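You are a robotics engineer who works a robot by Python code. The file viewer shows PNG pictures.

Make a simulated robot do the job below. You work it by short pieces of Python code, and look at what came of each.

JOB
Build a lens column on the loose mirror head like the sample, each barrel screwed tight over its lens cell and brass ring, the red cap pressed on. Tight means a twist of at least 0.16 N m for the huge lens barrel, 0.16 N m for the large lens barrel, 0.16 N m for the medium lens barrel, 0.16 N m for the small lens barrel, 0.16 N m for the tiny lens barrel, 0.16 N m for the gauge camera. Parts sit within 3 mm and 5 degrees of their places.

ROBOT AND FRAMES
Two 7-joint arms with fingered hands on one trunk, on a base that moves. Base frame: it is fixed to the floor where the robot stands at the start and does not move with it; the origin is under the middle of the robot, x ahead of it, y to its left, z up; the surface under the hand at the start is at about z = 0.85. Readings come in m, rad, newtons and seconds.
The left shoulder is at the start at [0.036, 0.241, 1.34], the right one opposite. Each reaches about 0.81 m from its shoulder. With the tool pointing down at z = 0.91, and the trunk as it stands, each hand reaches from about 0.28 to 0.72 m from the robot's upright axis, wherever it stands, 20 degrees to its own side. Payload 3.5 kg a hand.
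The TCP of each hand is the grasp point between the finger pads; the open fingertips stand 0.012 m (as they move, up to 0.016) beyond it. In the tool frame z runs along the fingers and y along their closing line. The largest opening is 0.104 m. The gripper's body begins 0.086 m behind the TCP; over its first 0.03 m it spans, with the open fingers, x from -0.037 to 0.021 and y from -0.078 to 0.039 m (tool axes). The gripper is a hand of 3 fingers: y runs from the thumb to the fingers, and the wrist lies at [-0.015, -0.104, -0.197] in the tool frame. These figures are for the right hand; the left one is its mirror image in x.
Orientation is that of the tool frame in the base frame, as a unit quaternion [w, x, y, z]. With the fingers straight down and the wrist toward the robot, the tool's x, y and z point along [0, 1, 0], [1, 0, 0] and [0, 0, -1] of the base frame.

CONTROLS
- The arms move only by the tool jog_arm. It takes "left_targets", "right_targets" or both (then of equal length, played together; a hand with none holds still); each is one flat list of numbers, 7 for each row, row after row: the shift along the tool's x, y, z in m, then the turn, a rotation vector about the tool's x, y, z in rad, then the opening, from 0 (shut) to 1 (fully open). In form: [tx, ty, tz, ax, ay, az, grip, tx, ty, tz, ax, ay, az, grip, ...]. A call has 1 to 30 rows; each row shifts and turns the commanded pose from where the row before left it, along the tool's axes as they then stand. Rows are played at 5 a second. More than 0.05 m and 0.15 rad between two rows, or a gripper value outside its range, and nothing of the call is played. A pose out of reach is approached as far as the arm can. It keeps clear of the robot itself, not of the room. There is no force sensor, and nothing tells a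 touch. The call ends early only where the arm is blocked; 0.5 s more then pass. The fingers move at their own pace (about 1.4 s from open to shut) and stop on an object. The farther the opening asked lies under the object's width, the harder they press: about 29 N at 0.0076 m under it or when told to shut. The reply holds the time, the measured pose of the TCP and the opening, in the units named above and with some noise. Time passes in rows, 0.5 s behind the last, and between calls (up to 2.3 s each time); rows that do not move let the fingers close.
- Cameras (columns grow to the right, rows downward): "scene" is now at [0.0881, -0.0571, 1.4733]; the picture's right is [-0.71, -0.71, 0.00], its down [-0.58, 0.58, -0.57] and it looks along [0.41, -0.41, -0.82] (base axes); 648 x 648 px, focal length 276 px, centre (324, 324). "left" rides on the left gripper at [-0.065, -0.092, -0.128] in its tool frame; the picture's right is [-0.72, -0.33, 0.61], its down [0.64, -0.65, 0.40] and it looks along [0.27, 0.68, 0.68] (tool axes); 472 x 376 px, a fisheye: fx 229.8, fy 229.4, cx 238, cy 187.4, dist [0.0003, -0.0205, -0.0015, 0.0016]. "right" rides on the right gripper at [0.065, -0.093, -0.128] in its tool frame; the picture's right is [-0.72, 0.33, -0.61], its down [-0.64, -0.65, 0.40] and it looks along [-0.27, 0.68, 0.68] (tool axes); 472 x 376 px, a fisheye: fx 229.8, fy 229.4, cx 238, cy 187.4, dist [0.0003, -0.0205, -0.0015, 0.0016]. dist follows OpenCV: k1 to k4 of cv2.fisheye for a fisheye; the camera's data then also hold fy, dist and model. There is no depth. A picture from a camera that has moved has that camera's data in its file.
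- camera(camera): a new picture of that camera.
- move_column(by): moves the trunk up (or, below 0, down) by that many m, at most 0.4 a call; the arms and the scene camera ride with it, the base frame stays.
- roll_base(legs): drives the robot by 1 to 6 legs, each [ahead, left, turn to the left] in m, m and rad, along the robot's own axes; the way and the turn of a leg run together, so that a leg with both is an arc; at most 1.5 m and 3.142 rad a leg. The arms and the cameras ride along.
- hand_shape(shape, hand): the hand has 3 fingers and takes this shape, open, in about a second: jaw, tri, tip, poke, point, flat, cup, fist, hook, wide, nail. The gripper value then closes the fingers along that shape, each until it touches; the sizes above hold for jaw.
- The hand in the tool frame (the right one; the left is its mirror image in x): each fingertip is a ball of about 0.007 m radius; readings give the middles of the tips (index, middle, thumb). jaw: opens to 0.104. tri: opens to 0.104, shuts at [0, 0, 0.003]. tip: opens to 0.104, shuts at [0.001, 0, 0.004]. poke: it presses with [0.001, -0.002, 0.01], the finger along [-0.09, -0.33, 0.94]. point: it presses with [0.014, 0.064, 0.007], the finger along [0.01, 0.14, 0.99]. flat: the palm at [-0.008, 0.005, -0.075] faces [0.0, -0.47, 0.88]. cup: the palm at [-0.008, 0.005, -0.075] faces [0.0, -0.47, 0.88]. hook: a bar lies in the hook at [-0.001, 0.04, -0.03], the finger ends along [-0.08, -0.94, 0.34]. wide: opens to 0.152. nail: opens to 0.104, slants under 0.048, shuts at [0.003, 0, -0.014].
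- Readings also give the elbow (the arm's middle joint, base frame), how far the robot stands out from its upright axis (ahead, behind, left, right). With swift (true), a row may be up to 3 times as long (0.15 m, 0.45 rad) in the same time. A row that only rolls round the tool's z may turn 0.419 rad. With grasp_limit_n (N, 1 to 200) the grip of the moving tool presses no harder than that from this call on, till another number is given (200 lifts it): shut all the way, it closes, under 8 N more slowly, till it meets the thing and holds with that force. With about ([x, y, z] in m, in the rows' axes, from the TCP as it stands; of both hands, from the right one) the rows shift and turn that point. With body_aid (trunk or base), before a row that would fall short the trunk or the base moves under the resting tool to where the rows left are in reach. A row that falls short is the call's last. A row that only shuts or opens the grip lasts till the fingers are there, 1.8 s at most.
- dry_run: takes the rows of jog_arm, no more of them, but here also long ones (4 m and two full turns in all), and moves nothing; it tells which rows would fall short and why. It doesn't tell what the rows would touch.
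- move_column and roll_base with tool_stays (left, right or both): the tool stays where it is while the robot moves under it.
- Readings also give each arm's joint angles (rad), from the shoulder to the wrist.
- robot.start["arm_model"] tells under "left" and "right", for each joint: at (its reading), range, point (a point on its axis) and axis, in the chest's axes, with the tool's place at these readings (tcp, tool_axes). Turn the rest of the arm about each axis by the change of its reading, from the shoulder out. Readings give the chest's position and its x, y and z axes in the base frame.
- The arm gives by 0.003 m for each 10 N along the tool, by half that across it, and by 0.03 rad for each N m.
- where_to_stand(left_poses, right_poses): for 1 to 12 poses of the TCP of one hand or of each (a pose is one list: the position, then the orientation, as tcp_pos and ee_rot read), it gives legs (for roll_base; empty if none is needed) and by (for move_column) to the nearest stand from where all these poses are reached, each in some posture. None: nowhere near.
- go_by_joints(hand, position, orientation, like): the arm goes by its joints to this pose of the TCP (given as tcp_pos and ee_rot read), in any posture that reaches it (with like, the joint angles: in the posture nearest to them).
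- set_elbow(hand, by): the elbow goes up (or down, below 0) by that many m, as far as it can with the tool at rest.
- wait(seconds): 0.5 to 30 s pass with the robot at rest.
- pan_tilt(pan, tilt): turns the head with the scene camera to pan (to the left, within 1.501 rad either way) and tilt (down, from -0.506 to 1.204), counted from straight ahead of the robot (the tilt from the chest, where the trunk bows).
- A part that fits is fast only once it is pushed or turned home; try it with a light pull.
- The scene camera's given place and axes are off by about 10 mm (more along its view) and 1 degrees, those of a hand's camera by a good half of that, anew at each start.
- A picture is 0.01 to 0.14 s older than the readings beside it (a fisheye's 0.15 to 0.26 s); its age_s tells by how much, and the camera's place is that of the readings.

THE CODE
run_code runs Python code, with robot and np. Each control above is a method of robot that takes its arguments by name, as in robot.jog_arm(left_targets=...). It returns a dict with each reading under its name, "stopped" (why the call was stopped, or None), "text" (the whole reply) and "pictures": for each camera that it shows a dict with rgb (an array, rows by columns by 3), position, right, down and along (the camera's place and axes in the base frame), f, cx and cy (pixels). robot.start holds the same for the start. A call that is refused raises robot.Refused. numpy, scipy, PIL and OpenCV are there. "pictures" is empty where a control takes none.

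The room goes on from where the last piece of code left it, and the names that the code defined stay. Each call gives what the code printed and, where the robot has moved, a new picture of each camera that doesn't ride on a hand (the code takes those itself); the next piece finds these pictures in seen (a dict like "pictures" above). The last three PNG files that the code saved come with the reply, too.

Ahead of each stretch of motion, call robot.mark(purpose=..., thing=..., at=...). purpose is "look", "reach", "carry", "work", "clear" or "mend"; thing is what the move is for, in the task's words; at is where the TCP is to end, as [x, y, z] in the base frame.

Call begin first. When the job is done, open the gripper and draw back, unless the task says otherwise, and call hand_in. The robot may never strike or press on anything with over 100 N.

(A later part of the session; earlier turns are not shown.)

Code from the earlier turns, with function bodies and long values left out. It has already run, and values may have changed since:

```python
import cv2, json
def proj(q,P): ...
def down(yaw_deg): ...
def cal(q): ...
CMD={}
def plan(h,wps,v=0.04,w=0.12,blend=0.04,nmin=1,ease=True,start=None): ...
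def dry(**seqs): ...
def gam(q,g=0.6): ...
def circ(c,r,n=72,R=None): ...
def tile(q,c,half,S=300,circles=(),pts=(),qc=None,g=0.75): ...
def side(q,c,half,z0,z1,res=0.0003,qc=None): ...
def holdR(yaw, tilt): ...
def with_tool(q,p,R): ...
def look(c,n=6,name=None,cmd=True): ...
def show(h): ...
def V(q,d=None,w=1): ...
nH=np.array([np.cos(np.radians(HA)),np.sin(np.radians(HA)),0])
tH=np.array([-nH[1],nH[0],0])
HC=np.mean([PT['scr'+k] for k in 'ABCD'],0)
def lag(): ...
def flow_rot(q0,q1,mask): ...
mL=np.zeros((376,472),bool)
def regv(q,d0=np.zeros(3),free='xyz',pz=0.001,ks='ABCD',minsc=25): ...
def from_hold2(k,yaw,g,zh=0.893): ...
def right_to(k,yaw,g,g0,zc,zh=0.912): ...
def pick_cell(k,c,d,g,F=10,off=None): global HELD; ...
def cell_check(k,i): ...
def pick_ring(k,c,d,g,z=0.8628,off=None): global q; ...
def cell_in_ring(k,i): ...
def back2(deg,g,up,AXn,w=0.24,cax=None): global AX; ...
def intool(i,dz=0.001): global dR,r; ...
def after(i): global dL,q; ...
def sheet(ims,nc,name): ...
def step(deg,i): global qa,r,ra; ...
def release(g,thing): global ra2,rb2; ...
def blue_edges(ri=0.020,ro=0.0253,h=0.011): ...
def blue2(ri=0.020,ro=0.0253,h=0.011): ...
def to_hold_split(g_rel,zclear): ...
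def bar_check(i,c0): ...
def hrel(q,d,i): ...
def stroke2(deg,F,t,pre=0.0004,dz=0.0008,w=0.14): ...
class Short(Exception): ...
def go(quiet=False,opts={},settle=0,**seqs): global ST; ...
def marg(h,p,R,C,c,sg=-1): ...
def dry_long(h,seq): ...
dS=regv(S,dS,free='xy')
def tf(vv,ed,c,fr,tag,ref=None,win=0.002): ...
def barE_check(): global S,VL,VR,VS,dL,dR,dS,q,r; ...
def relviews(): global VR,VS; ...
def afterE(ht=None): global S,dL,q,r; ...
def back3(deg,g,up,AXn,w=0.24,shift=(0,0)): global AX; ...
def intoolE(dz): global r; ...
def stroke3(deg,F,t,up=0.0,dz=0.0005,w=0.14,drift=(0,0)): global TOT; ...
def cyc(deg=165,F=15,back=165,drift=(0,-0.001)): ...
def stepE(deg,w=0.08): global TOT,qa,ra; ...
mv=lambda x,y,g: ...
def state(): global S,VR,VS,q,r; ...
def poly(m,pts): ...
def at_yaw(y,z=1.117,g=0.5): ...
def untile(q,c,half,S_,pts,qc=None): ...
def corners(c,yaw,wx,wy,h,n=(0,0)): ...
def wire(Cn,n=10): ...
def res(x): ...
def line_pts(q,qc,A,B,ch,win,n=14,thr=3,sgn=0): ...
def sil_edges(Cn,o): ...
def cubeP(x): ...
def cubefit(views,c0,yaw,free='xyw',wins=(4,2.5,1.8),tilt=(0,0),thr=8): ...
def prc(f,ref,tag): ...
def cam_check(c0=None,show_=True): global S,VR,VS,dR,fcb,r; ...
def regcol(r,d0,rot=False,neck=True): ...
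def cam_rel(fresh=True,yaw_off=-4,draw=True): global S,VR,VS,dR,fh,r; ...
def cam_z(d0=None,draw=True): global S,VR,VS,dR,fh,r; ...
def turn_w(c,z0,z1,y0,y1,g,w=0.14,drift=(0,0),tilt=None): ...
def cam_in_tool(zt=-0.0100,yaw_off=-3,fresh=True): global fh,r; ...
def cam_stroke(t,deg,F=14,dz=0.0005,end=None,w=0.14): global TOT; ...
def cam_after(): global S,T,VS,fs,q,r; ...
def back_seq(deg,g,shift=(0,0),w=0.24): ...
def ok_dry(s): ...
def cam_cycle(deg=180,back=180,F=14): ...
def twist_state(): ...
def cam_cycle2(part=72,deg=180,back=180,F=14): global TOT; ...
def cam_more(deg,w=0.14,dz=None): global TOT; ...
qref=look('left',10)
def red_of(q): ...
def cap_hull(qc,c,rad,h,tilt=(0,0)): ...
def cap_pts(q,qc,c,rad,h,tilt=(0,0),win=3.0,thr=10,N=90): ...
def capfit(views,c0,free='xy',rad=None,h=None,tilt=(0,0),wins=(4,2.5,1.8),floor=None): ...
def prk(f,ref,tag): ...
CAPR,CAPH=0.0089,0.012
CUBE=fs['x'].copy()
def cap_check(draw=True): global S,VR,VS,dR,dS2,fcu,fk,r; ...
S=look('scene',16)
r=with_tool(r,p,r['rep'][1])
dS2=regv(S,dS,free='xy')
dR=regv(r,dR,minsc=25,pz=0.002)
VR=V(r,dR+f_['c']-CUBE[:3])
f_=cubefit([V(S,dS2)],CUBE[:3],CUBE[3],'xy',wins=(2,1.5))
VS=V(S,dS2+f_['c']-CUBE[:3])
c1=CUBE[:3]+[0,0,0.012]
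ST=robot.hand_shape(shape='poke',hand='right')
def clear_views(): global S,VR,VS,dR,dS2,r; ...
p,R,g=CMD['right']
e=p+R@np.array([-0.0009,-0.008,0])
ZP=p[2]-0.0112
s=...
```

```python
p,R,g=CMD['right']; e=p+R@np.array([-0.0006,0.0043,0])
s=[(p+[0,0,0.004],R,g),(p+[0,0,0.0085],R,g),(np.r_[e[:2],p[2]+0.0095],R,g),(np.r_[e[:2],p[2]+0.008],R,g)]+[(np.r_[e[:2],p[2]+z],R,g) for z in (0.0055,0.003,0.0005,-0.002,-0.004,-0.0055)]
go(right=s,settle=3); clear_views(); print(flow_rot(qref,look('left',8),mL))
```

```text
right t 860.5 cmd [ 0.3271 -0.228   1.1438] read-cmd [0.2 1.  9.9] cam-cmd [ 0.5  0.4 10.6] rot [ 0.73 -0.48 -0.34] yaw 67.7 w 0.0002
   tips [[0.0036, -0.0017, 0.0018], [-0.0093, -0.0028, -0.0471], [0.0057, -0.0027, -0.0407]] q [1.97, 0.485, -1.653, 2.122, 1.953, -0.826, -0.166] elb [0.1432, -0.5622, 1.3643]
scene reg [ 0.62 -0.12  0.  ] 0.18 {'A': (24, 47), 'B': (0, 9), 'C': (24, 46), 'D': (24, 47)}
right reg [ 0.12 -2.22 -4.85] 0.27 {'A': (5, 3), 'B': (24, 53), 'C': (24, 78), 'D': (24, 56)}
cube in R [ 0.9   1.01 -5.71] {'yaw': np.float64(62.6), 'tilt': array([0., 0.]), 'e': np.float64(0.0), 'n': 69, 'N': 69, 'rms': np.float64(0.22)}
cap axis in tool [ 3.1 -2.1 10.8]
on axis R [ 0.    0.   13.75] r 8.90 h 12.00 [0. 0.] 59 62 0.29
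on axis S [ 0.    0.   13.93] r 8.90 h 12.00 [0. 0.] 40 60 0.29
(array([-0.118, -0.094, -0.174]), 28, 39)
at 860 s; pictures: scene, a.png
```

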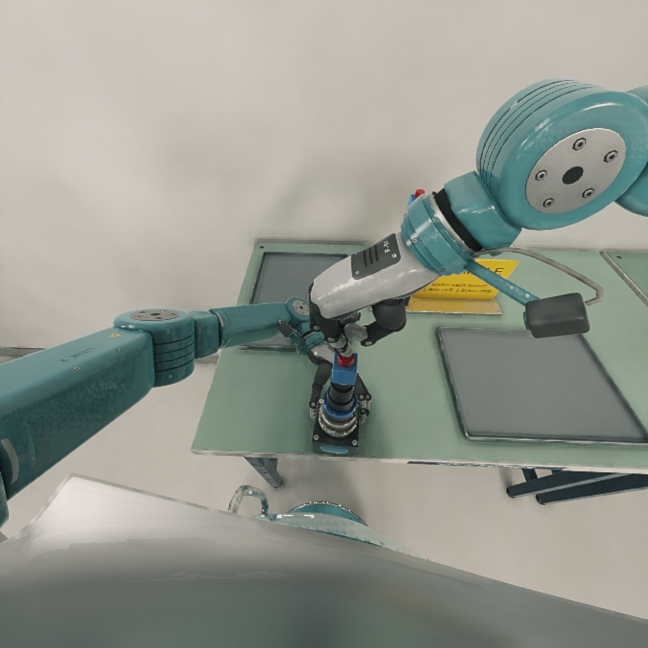

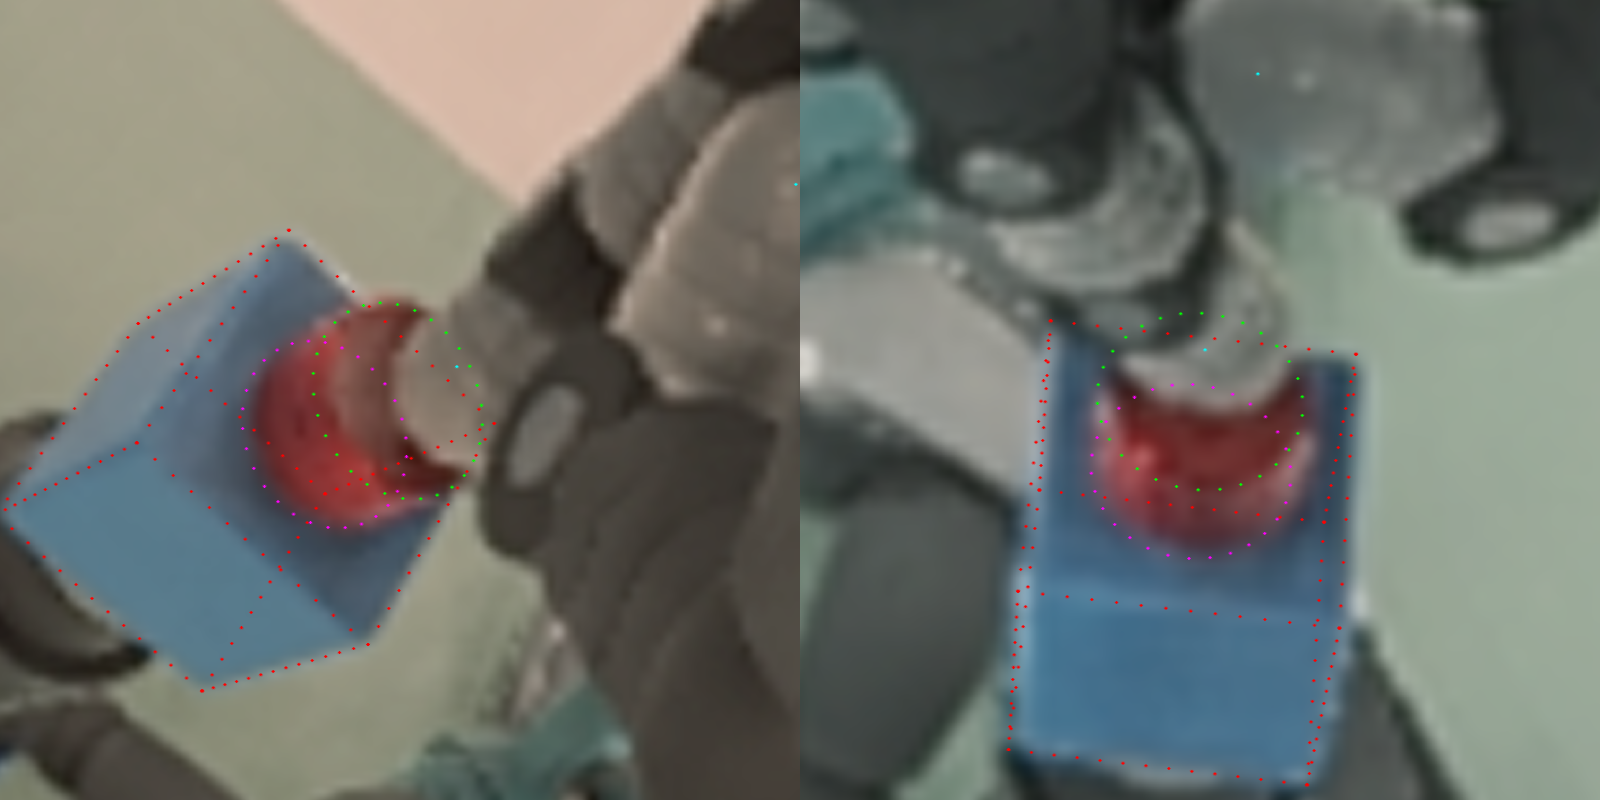

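```python
r39,S39=r,S; VR39,VS39=VR,VS
p,R,g=CMD['right']
go(right=[(p+[0,0,-z],R,g) for z in (0.0017,0.0034,0.005)],settle=3); clear_views(); print(flow_rot(qref,look('left',8),mL))
```

```text
right t 862.2 cmd [ 0.3271 -0.228   1.1388] read-cmd [ 0.1  1.9 13.6] cam-cmd [ 1.2  1.3 13.6] rot [ 0.91 -0.66 -0.46] yaw 67.5 w 0.0002
   tips [[0.0031, -0.001, 0.0012], [-0.0093, -0.0028, -0.0471], [0.0057, -0.0027, -0.0407]] q [1.967, 0.485, -1.653, 2.122, 1.946, -0.82, -0.164] elb [0.14, -0.5638, 1.365]
scene reg [ 0.5  -0.15  0.  ] 0.18 {'A': (20, 34), 'B': (1, 5), 'C': (24, 47), 'D': (24, 51)}
right reg [-0.6  -3.54 -8.14] 0.41 {'A': (3, 5), 'B': (24, 67), 'C': (24, 82), 'D': (24, 53)}
cube in R [ 0.69  1.01 -6.25] {'yaw': np.float64(62.6), 'tilt': array([0., 0.]), 'e': np.float64(0.0), 'n': 68, 'N': 74, 'rms': np.float64(0.22)}
cap axis in tool [ 3.5 -3.7  9.6]
on axis R [ 0.   0.  13.6] r 8.90 h 12.00 [0. 0.] 63 66 0.31
on axis S [ 0.   0.  13.3] r 8.90 h 12.00 [0. 0.] 40 60 0.22
(array([ 0.054, -0.066, -0.146]), 29, 39)
at 862 s; pictures: scene, a.png
```

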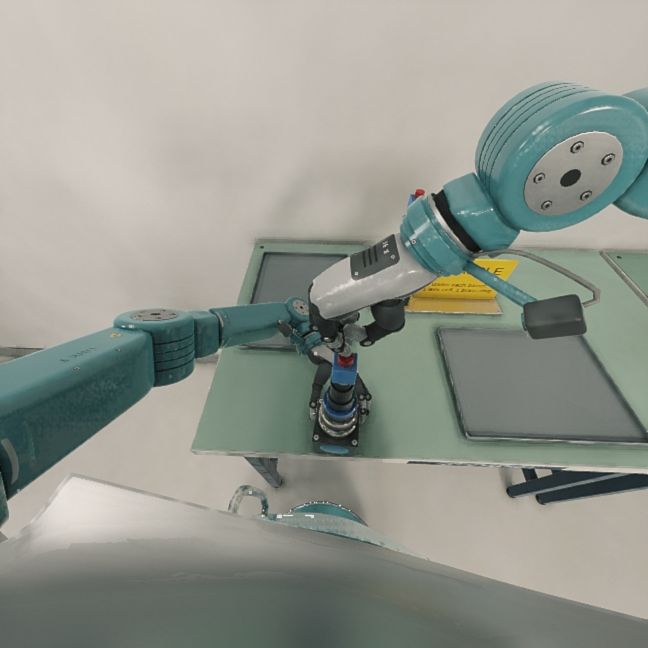

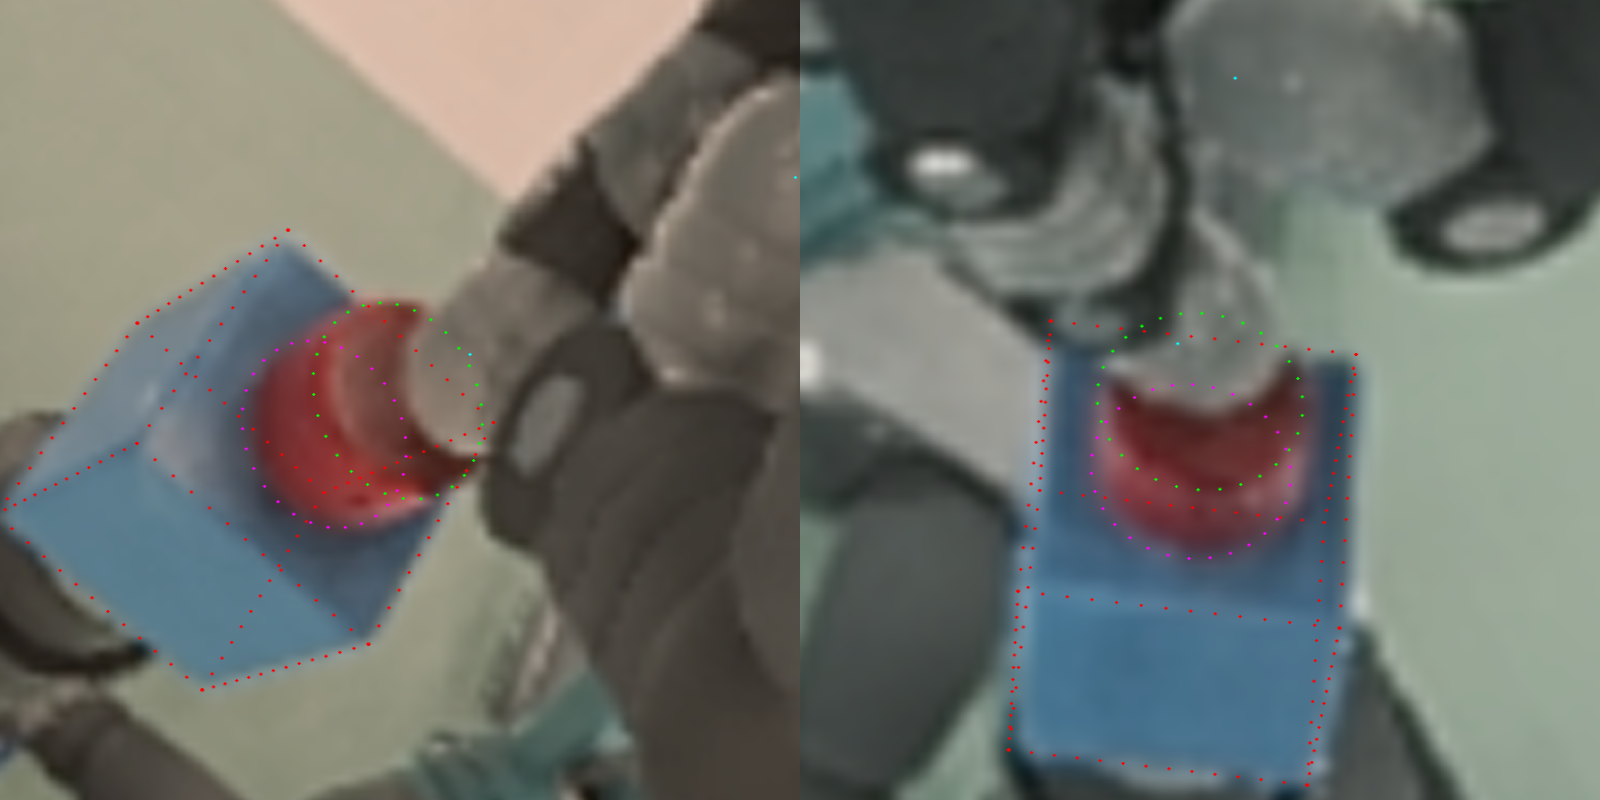

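```python
p,R,g=CMD['right']
robot.mark(purpose='clear',thing='red cap',at=[float(p[0]),float(p[1]),1.185])
go(right=plan('right',[([p[0],p[1],1.185],R,1.0)],v=0.012),settle=1)
clear_views()
```

```text
right t 864.1 cmd [ 0.3271 -0.228   1.185 ] read-cmd [-0.9 -1.7 -0.9] cam-cmd [-2.1 -2.9 -1. ] rot [ 0.18 -0.13 -0.29] yaw 67.7 w 0.0002
   tips [[0.0022, -0.0006, 0.0024], [-0.0093, -0.0028, -0.0471], [0.0057, -0.0027, -0.0407]] q [2.018, 0.489, -1.597, 2.094, 2.039, -0.894, -0.182] elb [0.136, -0.5599, 1.3776]
scene reg [ 0.55 -0.05  0.  ] 0.16 {'A': (23, 33), 'B': (8, 13), 'C': (24, 56), 'D': (24, 56)}
right reg [0. 0. 0.] 0.0 {'A': (4, 5), 'B': (3, 6), 'C': (24, 22), 'D': (0, 7)}
cube in R [3.06 0.89 0.95] {'yaw': np.float64(62.6), 'tilt': array([0., 0.]), 'e': np.float64(0.0), 'n': 70, 'N': 84, 'rms': np.float64(0.24)}
cap axis in tool [ 2.   0.7 40.5]
on axis R [ 0.    0.   13.66] r 8.90 h 12.00 [0. 0.] 85 90 0.28
on axis S [ 0.    0.   13.75] r 8.90 h 12.00 [0. 0.] 90 90 0.17
at 864 s; pictures: scene, a.png
```

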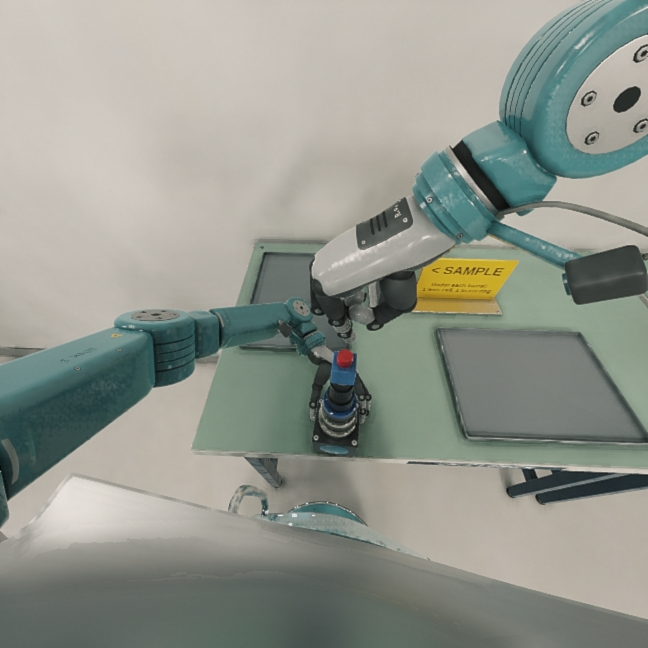

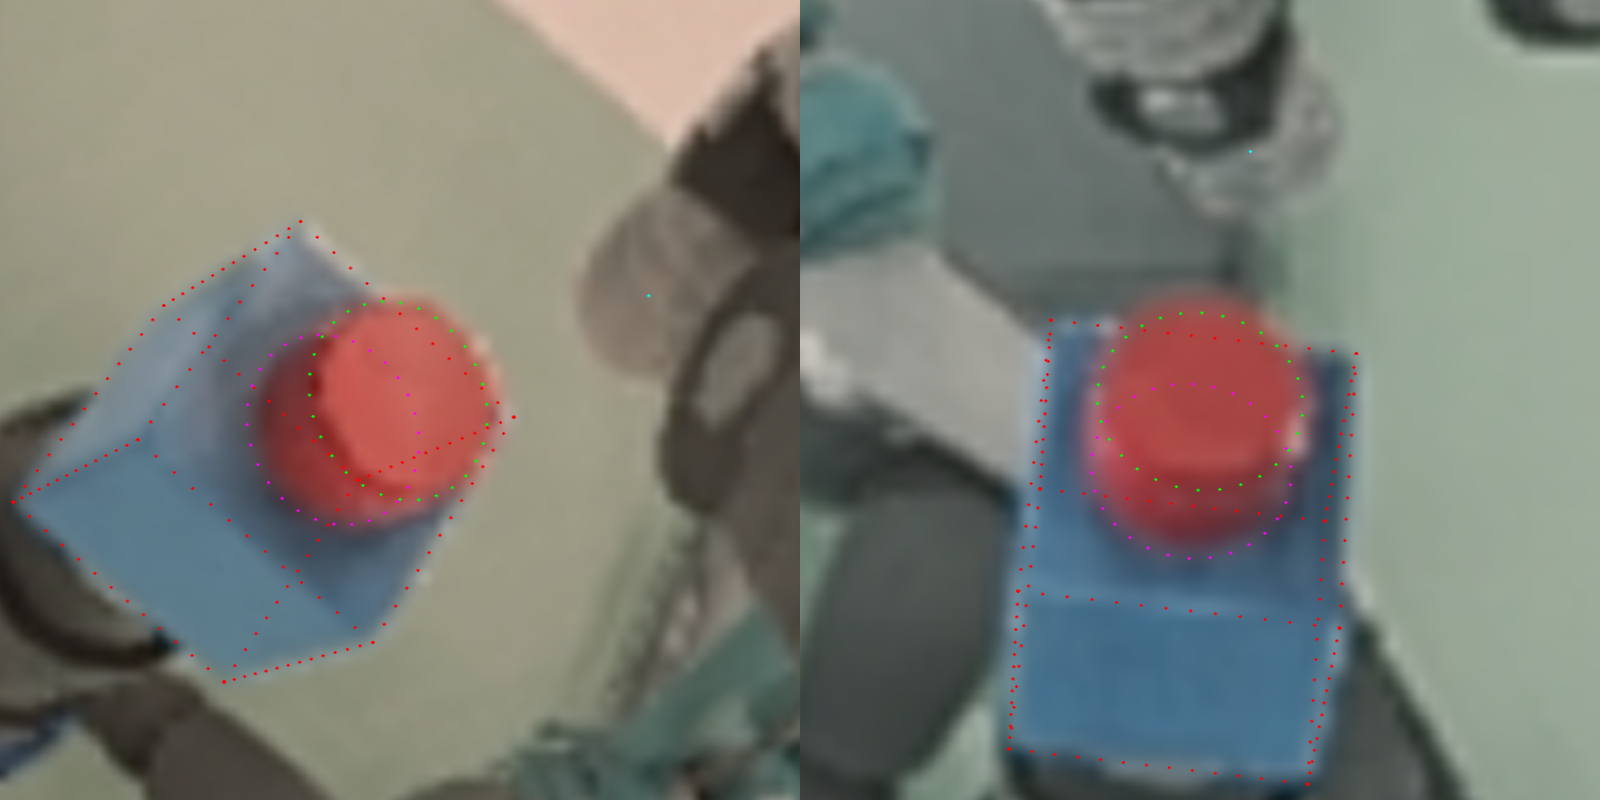

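```python
p,R,g=CMD['left']
p1=p-0.055*R[:,2]; p2=np.r_[(HC+0.078*nH)[:2],1.027]
seq=plan('left',[(p1,R,1.0),(p2,R,1.0)],v=0.03,start=[p,R,1.0])
print(np.round(p1,3),np.round(p2,3),len(seq))
print(dry(left=seq))
```

```text
[ 0.39  -0.257  0.909] [ 0.392 -0.263  1.027] 8
8 rows: every row is in reach
None
at 864 s; pictures: scene
```

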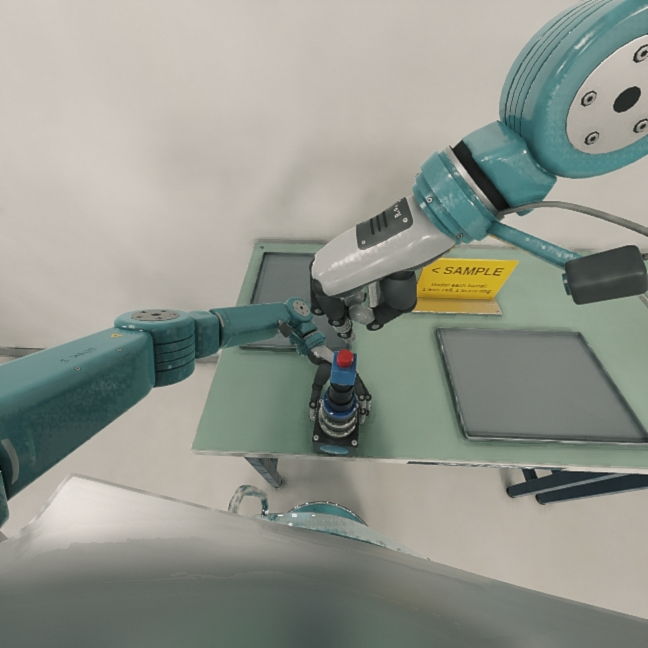

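```python
robot.mark(purpose='clear',thing='mirror head',at=[float(x) for x in p2])
go(left=[(p,R,1.0)],quiet=True)
print('open',ST['left_gripper_width'] if 'left_gripper_width' in ST else [k for k in ST if k.startswith('left')])
show('left')
```

```text
open ['left_tcp_pos', 'left_ee_rot', 'left_width', 'left_shape', 'left_fingertips', 'left_joint angles', 'left_elbow', "left joints allow a turn about the tool's z of"]
left t 869.2 cmd [ 0.3432 -0.236   0.888 ] read-cmd [-0.5 -0.7  0.9] cam-cmd [0.7 0.3 1.2] rot [-0.33 -0.    0.38] yaw -113.9 w 0.0948
   tips [[-0.0059, 0.0589, 0.0026], [0.0117, 0.0592, 0.0039], [0.0001, -0.0591, 0.0006]] q [0.991, 0.234, -1.545, 0.801, 2.433, -1.491, -0.766] elb [0.4524, -0.0038, 1.0962]
at 869 s; pictures: scene
```

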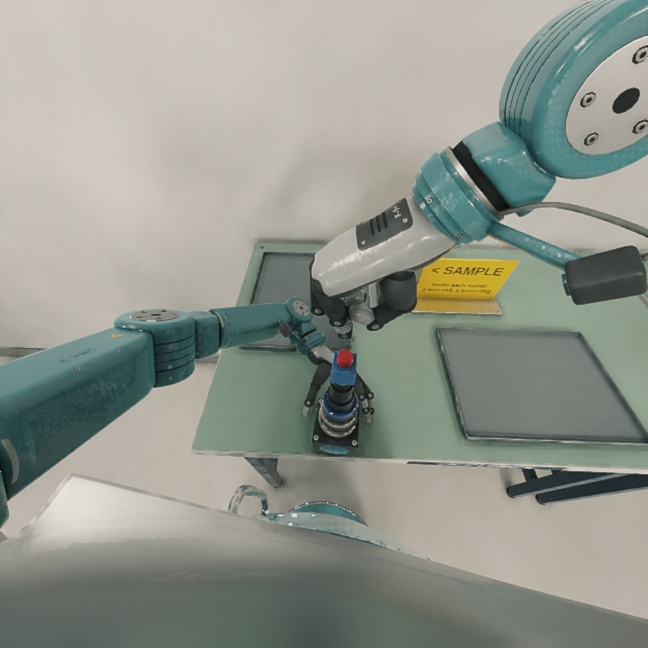

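```python
go(left=seq,settle=2)
L=look('left',24,name='Lside')
from PIL import Image
Image.fromarray(cv2.resize(gam(L)['rgb'],None,fx=3,fy=3,interpolation=cv2.INTER_CUBIC)).save('l.png')
print(cal(L)['position'])
im=side(L,CUBE[:3],0.035,1.09,1.165,res=0.00008)
Image.fromarray(im).save('b.png')
```

```text
left t 873.3 cmd [ 0.3917 -0.2631  1.027 ] read-cmd [ 0.5 -0.3  0.7] cam-cmd [1.3 0.3 0. ] rot [-0.29 -0.07  0.42] yaw -113.8 w 0.0948
   tips [[-0.0059, 0.0589, 0.0026], [0.0117, 0.0592, 0.0039], [0.0001, -0.0591, 0.0006]] q [1.197, 0.316, -1.395, 0.988, 2.452, -1.581, -0.466] elb [0.4902, 0.0034, 1.1556]
[ 0.51064293 -0.21806109  1.13320427]
at 874 s; pictures: scene, l.png, b.png
```

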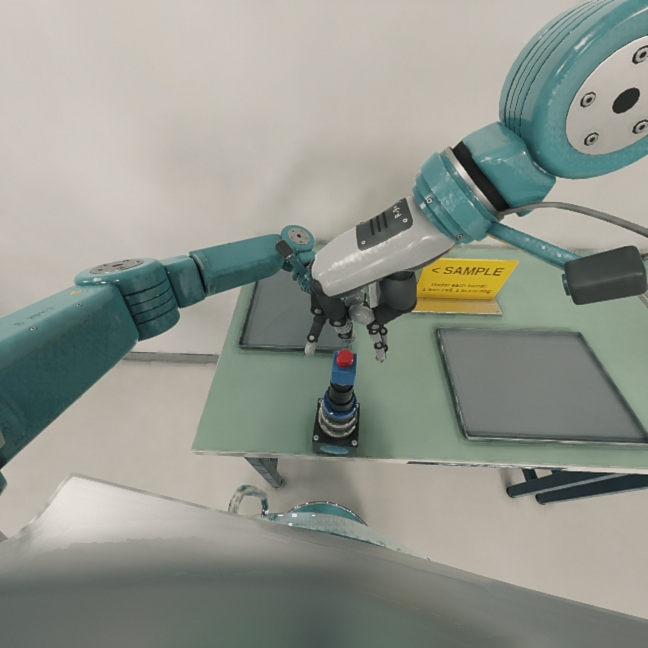

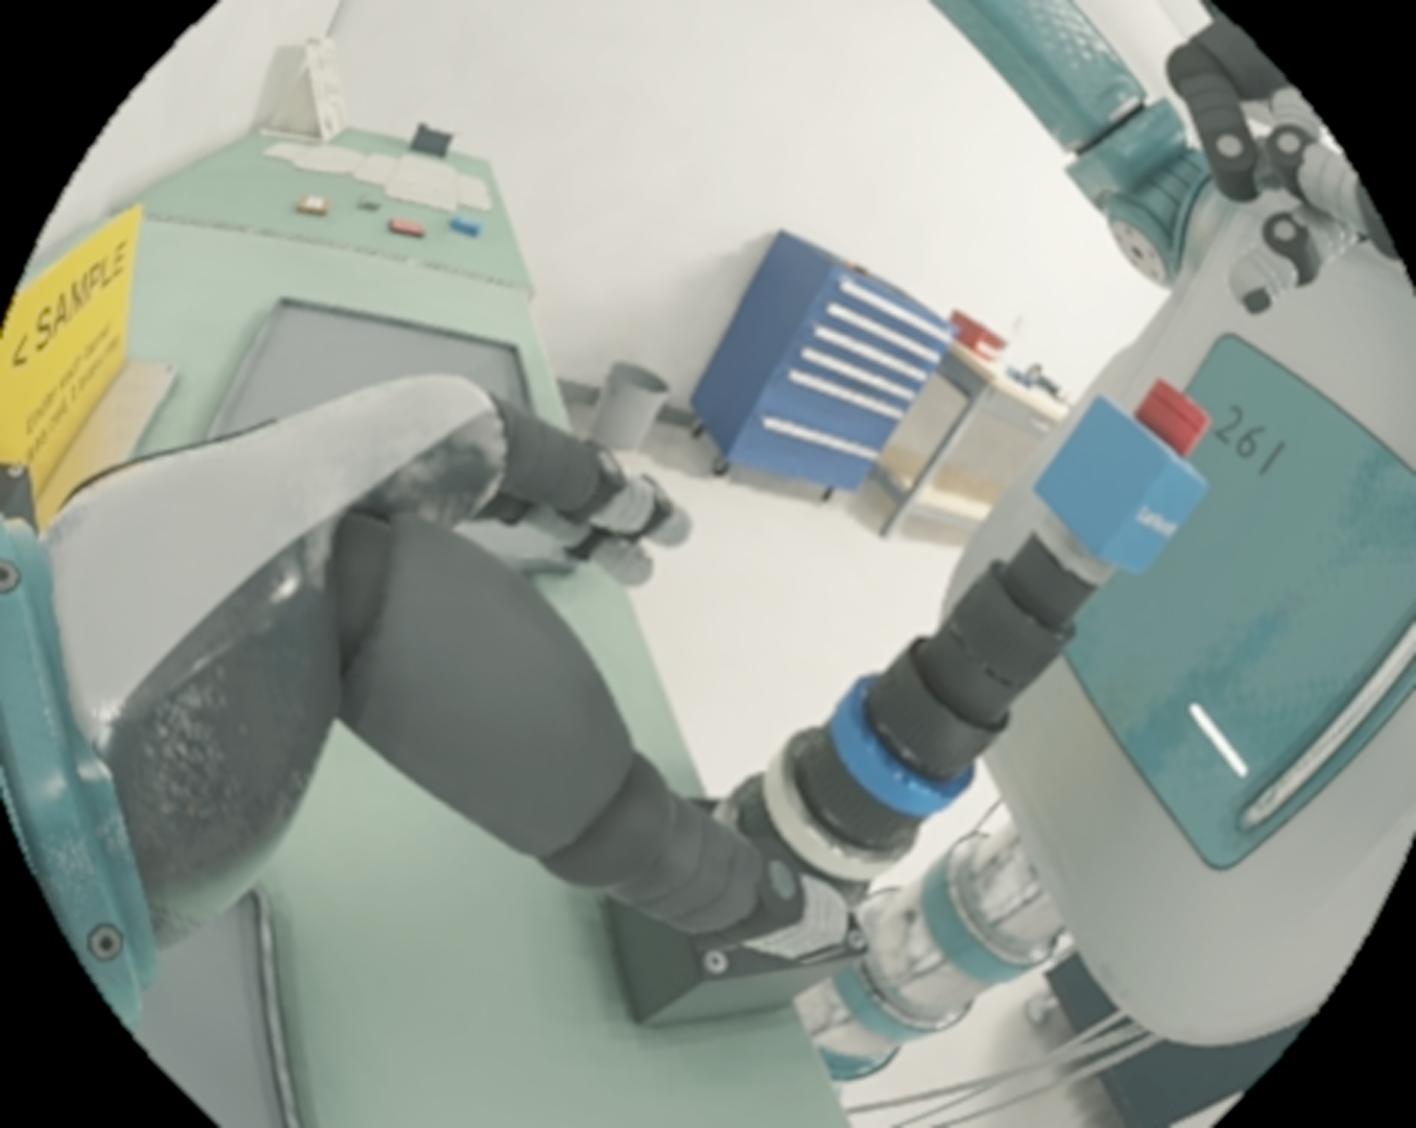

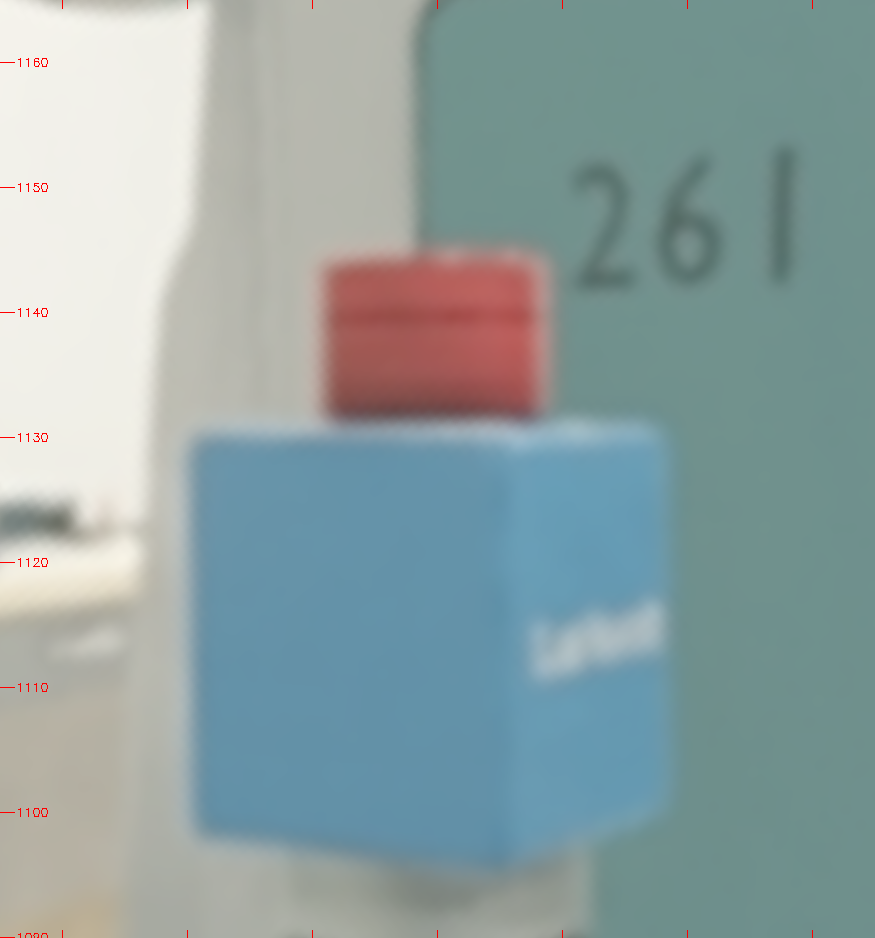

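```python
qc=cal(L); c=CUBE[:3]
d=c[:2]-qc['position'][:2]; D=np.linalg.norm(d); d/=D; t=np.array([d[1],-d[0],0])
Z=np.arange(1.150,1.124,-0.0004)
def prof(u0,u1):
    U=np.linspace(u0,u1,12)
    G=np.array([c[0],c[1],0])+U[None,:,None]*t+Z[:,None,None]*np.array([0,0,1.]); uv=proj(qc,G).astype(np.float32)-.5
    return cv2.remap(np.asarray(L['rgb'],np.float32),uv[...,0],uv[...,1],cv2.INTER_CUBIC).mean(1)
P=[prof(-0.017,-0.012),prof(-0.0075,-0.0045),prof(0.001,0.004),prof(0.0055,0.007),prof(0.012,0.016)]
for i,z in enumerate(Z):
    print('%.1f'%(z*1e3),' | '.join('%3d %3d %3d'%tuple(p_[i]) for p_ in P))
print(D)
im=side(L,CUBE[:3],0.045,0.98,1.16,res=0.00016)
Image.fromarray(im).save('b.png')
```

```text
1150.0 142 143 131 | 144 146 133 |  66 101  95 |  66 101  95 |  57  84  79
1149.6 142 143 131 | 144 146 133 |  66 101  95 |  65 100  95 |  59  86  81
1149.2 142 143 131 | 144 146 133 |  67 101  96 |  65 100  95 |  60  88  83
1148.8 142 143 131 | 144 146 133 |  67 101  96 |  66 101  95 |  61  90  85
1148.4 143 144 131 | 144 146 133 |  66 100  95 |  65 101  96 |  62  91  86
1148.0 143 144 132 | 144 146 133 |  66 100  95 |  65 101  95 |  62  91  86
1147.6 143 144 132 | 144 146 133 |  66 100  95 |  65 100  95 |  61  90  86
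1147.2 144 145 132 | 144 146 134 |  66  99  94 |  66  99  95 |  61  90  85
1146.8 144 145 133 | 145 146 133 |  68  98  93 |  67  98  94 |  60  89  85
1146.4 144 145 133 | 146 146 133 |  71  97  92 |  70  97  92 |  60  88  84
1146.0 144 145 133 | 149 145 133 |  78  95  90 |  76  95  91 |  60  88  84
1145.6 145 145 133 | 153 144 132 |  91  95  90 |  87  95  90 |  60  89  84
1145.2 145 145 133 | 156 139 127 | 107  95  90 | 104  97  92 |  61  89  85
1144.8 145 145 133 | 155 126 116 | 123  92  88 | 123  98  93 |  62  89  85
1144.4 145 146 133 | 148 107  98 | 135  85  80 | 136  93  88 |  62  89  84
1144.0 145 146 133 | 137  84  76 | 141  74  69 | 143  83  78 |  60  86  81
1143.6 145 146 133 | 128  63  56 | 143  62  58 | 144  70  66 |  56  80  76
1143.2 145 145 134 | 125  51  45 | 145  55  51 | 144  60  56 |  50  73  69
1142.8 145 145 133 | 126  47  42 | 147  51  48 | 144  53  50 |  46  69  65
1142.4 144 145 133 | 128  46  42 | 150  51  47 | 146  51  48 |  48  72  68
1142.0 144 145 133 | 130  47  43 | 151  51  48 | 147  50  48 |  54  80  76
1141.6 144 145 133 | 130  47  43 | 150  51  48 | 148  51  48 |  61  90  85
1141.2 145 145 133 | 128  47  43 | 148  50  48 | 148  51  48 |  66  96  92
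1140.8 145 146 133 | 125  45  41 | 143  47  45 | 145  48  46 |  67  99  95
1140.4 145 146 133 | 120  42  38 | 135  42  40 | 141  44  42 |  66 100  95
1140.0 145 146 134 | 115  38  35 | 129  38  35 | 136  40  38 |  66 100  95
1139.6 145 146 134 | 112  37  33 | 127  37  35 | 135  39  36 |  65 100  95
1139.2 145 146 134 | 114  39  35 | 131  41  39 | 140  42  39 |  65 100  95
1138.8 146 146 134 | 118  43  39 | 136  45  43 | 146  46  44 |  65 100  95
1138.4 146 146 134 | 120  45  41 | 139  48  45 | 150  49  47 |  65 100  95
1138.0 146 146 134 | 121  46  42 | 140  48  45 | 151  50  47 |  65 100  95
1137.6 146 146 134 | 120  45  41 | 139  47  45 | 150  49  46 |  64  99  94
1137.2 145 146 134 | 118  44  40 | 138  46  44 | 148  47  45 |  64  99  94
1136.8 145 146 134 | 117  44  39 | 136  45  43 | 146  46  44 |  64  99  94
1136.4 146 146 134 | 115  44  39 | 134  45  43 | 143  46  44 |  64  99  94
1136.0 146 146 134 | 114  44  40 | 132  45  42 | 141  46  44 |  64  99  94
1135.6 146 146 134 | 111  44  39 | 129  44  42 | 138  45  43 |  64  99  94
1135.2 146 146 134 | 108  43  39 | 124  43  41 | 134  44  43 |  65  99  94
1134.8 146 146 134 | 104  41  38 | 118  41  39 | 129  43  41 |  65  99  94
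1134.4 146 147 134 |  99  40  36 | 111  38  37 | 124  41  39 |  65  99  94
1134.0 146 146 134 |  94  38  35 | 104  36  35 | 119  40  38 |  65  99  94
1133.6 146 146 134 |  89  37  34 |  97  35  33 | 114  39  38 |  65  98  94
1133.2 146 146 134 |  83  36  33 |  89  34  33 | 107  38  38 |  64  98  94
1132.8 146 147 135 |  75  34  32 |  79  32  31 |  97  37  37 |  63  97  94
1132.4 146 148 138 |  66  33  32 |  70  32  32 |  85  37  40 |  64  98  96
1132.0 146 150 142 |  62  39  40 |  68  42  44 |  77  44  49 |  68 102 103
1131.6 145 153 148 |  67  54  58 |  79  66  70 |  80  62  70 |  76 111 116
1131.2 141 153 153 |  77  76  83 |  98  96 103 |  93  91 102 |  87 123 132
1130.8 131 149 154 |  87  98 108 | 112 122 133 | 107 119 134 |  94 133 146
1130.4 114 139 149 |  89 110 124 | 112 133 147 | 115 140 158 |  96 137 155
1130.0  94 125 140 |  81 110 128 | 100 130 148 | 113 147 167 |  90 135 156
1129.6  76 113 133 |  69 104 126 |  83 120 141 | 102 143 166 |  81 128 153
1129.2  65 106 129 |  60 100 124 |  70 111 135 |  89 134 160 |  71 121 148
1128.8  60 103 128 |  55  99 125 |  62 106 132 |  76 125 153 |  64 116 144
1128.4  58 103 128 |  54 100 126 |  58 105 131 |  67 118 146 |  60 114 143
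1128.0  57 103 128 |  54 100 127 |  57 104 131 |  62 114 144 |  59 114 144
1127.6  57 103 129 |  54 101 128 |  56 103 131 |  60 113 143 |  58 114 144
1127.2  58 103 129 |  54 101 128 |  56 103 130 |  59 112 143 |  58 114 144
1126.8  57 103 129 |  54 102 128 |  55 103 130 |  58 112 143 |  58 113 144
1126.4  57 103 129 |  54 101 128 |  55 103 129 |  58 112 143 |  57 113 144
1126.0  58 103 129 |  54 101 128 |  55 102 129 |  57 111 142 |  57 113 144
1125.6  58 103 128 |  54 101 128 |  54 101 129 |  57 111 142 |  57 113 144
1125.2  57 103 128 |  54 101 128 |  54 101 129 |  57 111 142 |  56 113 144
1124.8  57 102 128 |  55 102 128 |  54 101 129 |  57 111 142 |  56 113 143
1124.4  57 102 128 |  55 102 128 |  54 101 129 |  57 111 142 |  56 112 143
0.18831151513587763
at 874 s; pictures: b.png
```

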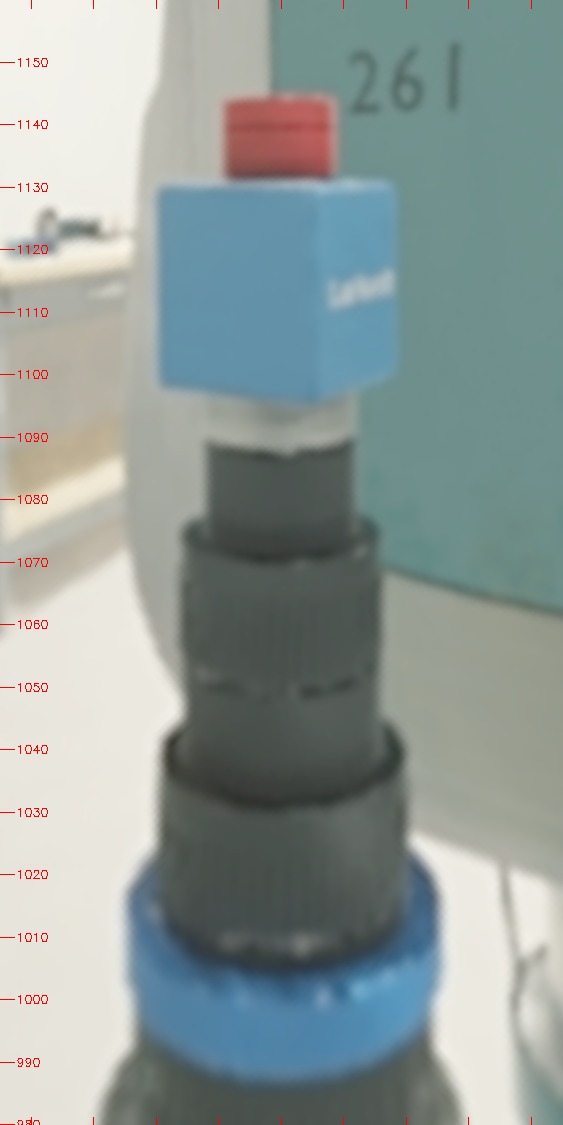

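```python
pl=np.r_[(HC+0.115*nH+0.13*tH)[:2],1.05]; pr=np.array([0.27,-0.42,1.19])
sl=plan('left',[(pl,holdR(-100,30),1.0)],v=0.03)
sr=plan('right',[(pr,down(45),1.0)],v=0.035)
print(len(sl),len(sr),pl)
n=max(len(sl),len(sr))
sl=plan('left',[(pl,holdR(-100,30),1.0)],v=0.03,nmin=n); sr=plan('right',[(pr,down(45),1.0)],v=0.035,nmin=n)
dry(left=sl,right=sr)
```

```text
7 8 [ 0.48435374 -0.16467719  1.05      ]
8 rows: every row is in reach
at 876 s; pictures: scene
```

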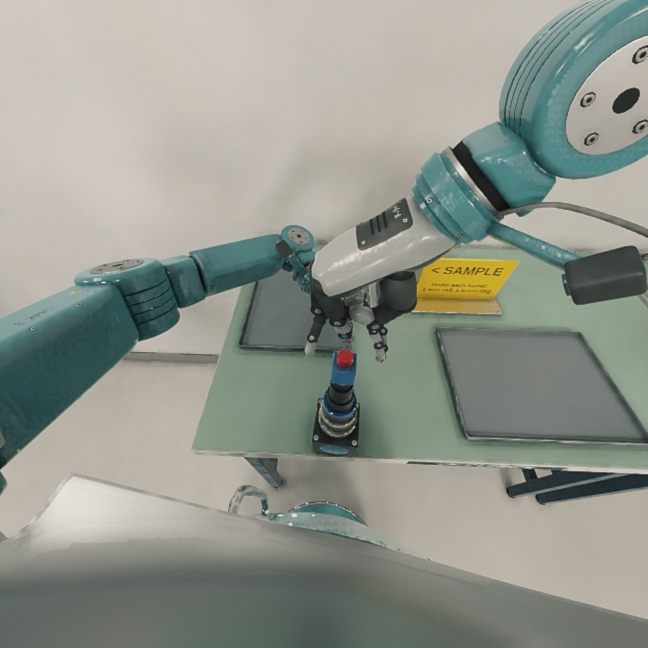

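```python
robot.mark(purpose='clear',thing='lens column',at=[float(x) for x in pr])
r_=robot.hand_shape(shape='jaw',hand='right'); print(r_['stopped'])
go(left=sl,right=sr,settle=1)
S=look('scene',16,name='final')
from PIL import Image
im=gam(S)['rgb']
Image.fromarray(cv2.resize(im[200:490,180:648],None,fx=4,fy=4,interpolation=cv2.INTER_CUBIC)).save('f.png')
Lf=look('left',16); Rf=look('right',16)
Image.fromarray(np.hstack([cv2.resize(gam(q)['rgb'],None,fx=2,fy=2,interpolation=cv2.INTER_CUBIC) for q in (Lf,Rf)])).save('g.png')
```

```text
None
left t 878.8 cmd [ 0.4844 -0.1647  1.05  ] read-cmd [-0.9  0.9 -1.2] cam-cmd [-0.4  2.3 -0.7] rot [-0.02 -0.06  0.3 ] yaw -99.7 w 0.0948
   tips [[-0.0059, 0.0589, 0.0026], [0.0117, 0.0592, 0.0039], [0.0001, -0.0591, 0.0006]] q [1.208, 0.754, -1.318, 1.243, 2.45, -1.511, -0.473] elb [0.5134, 0.1276, 1.1865]
right t 878.8 cmd [ 0.27 -0.42  1.19] read-cmd [-2.3  0.  -2.1] cam-cmd [-2.3 -2.1 -0.6] rot [ 0.43 -0.41 -0.19] yaw 44.8 w 0.097
   tips [[0.0058, 0.0547, 0.0046], [-0.01, 0.0586, 0.0043], [0.0005, -0.0583, 0.002]] q [2.037, 1.155, -1.627, 2.215, 2.058, -1.082, -0.29] elb [-0.0483, -0.6196, 1.3348]
at 881 s; pictures: scene, f.png, g.png
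```

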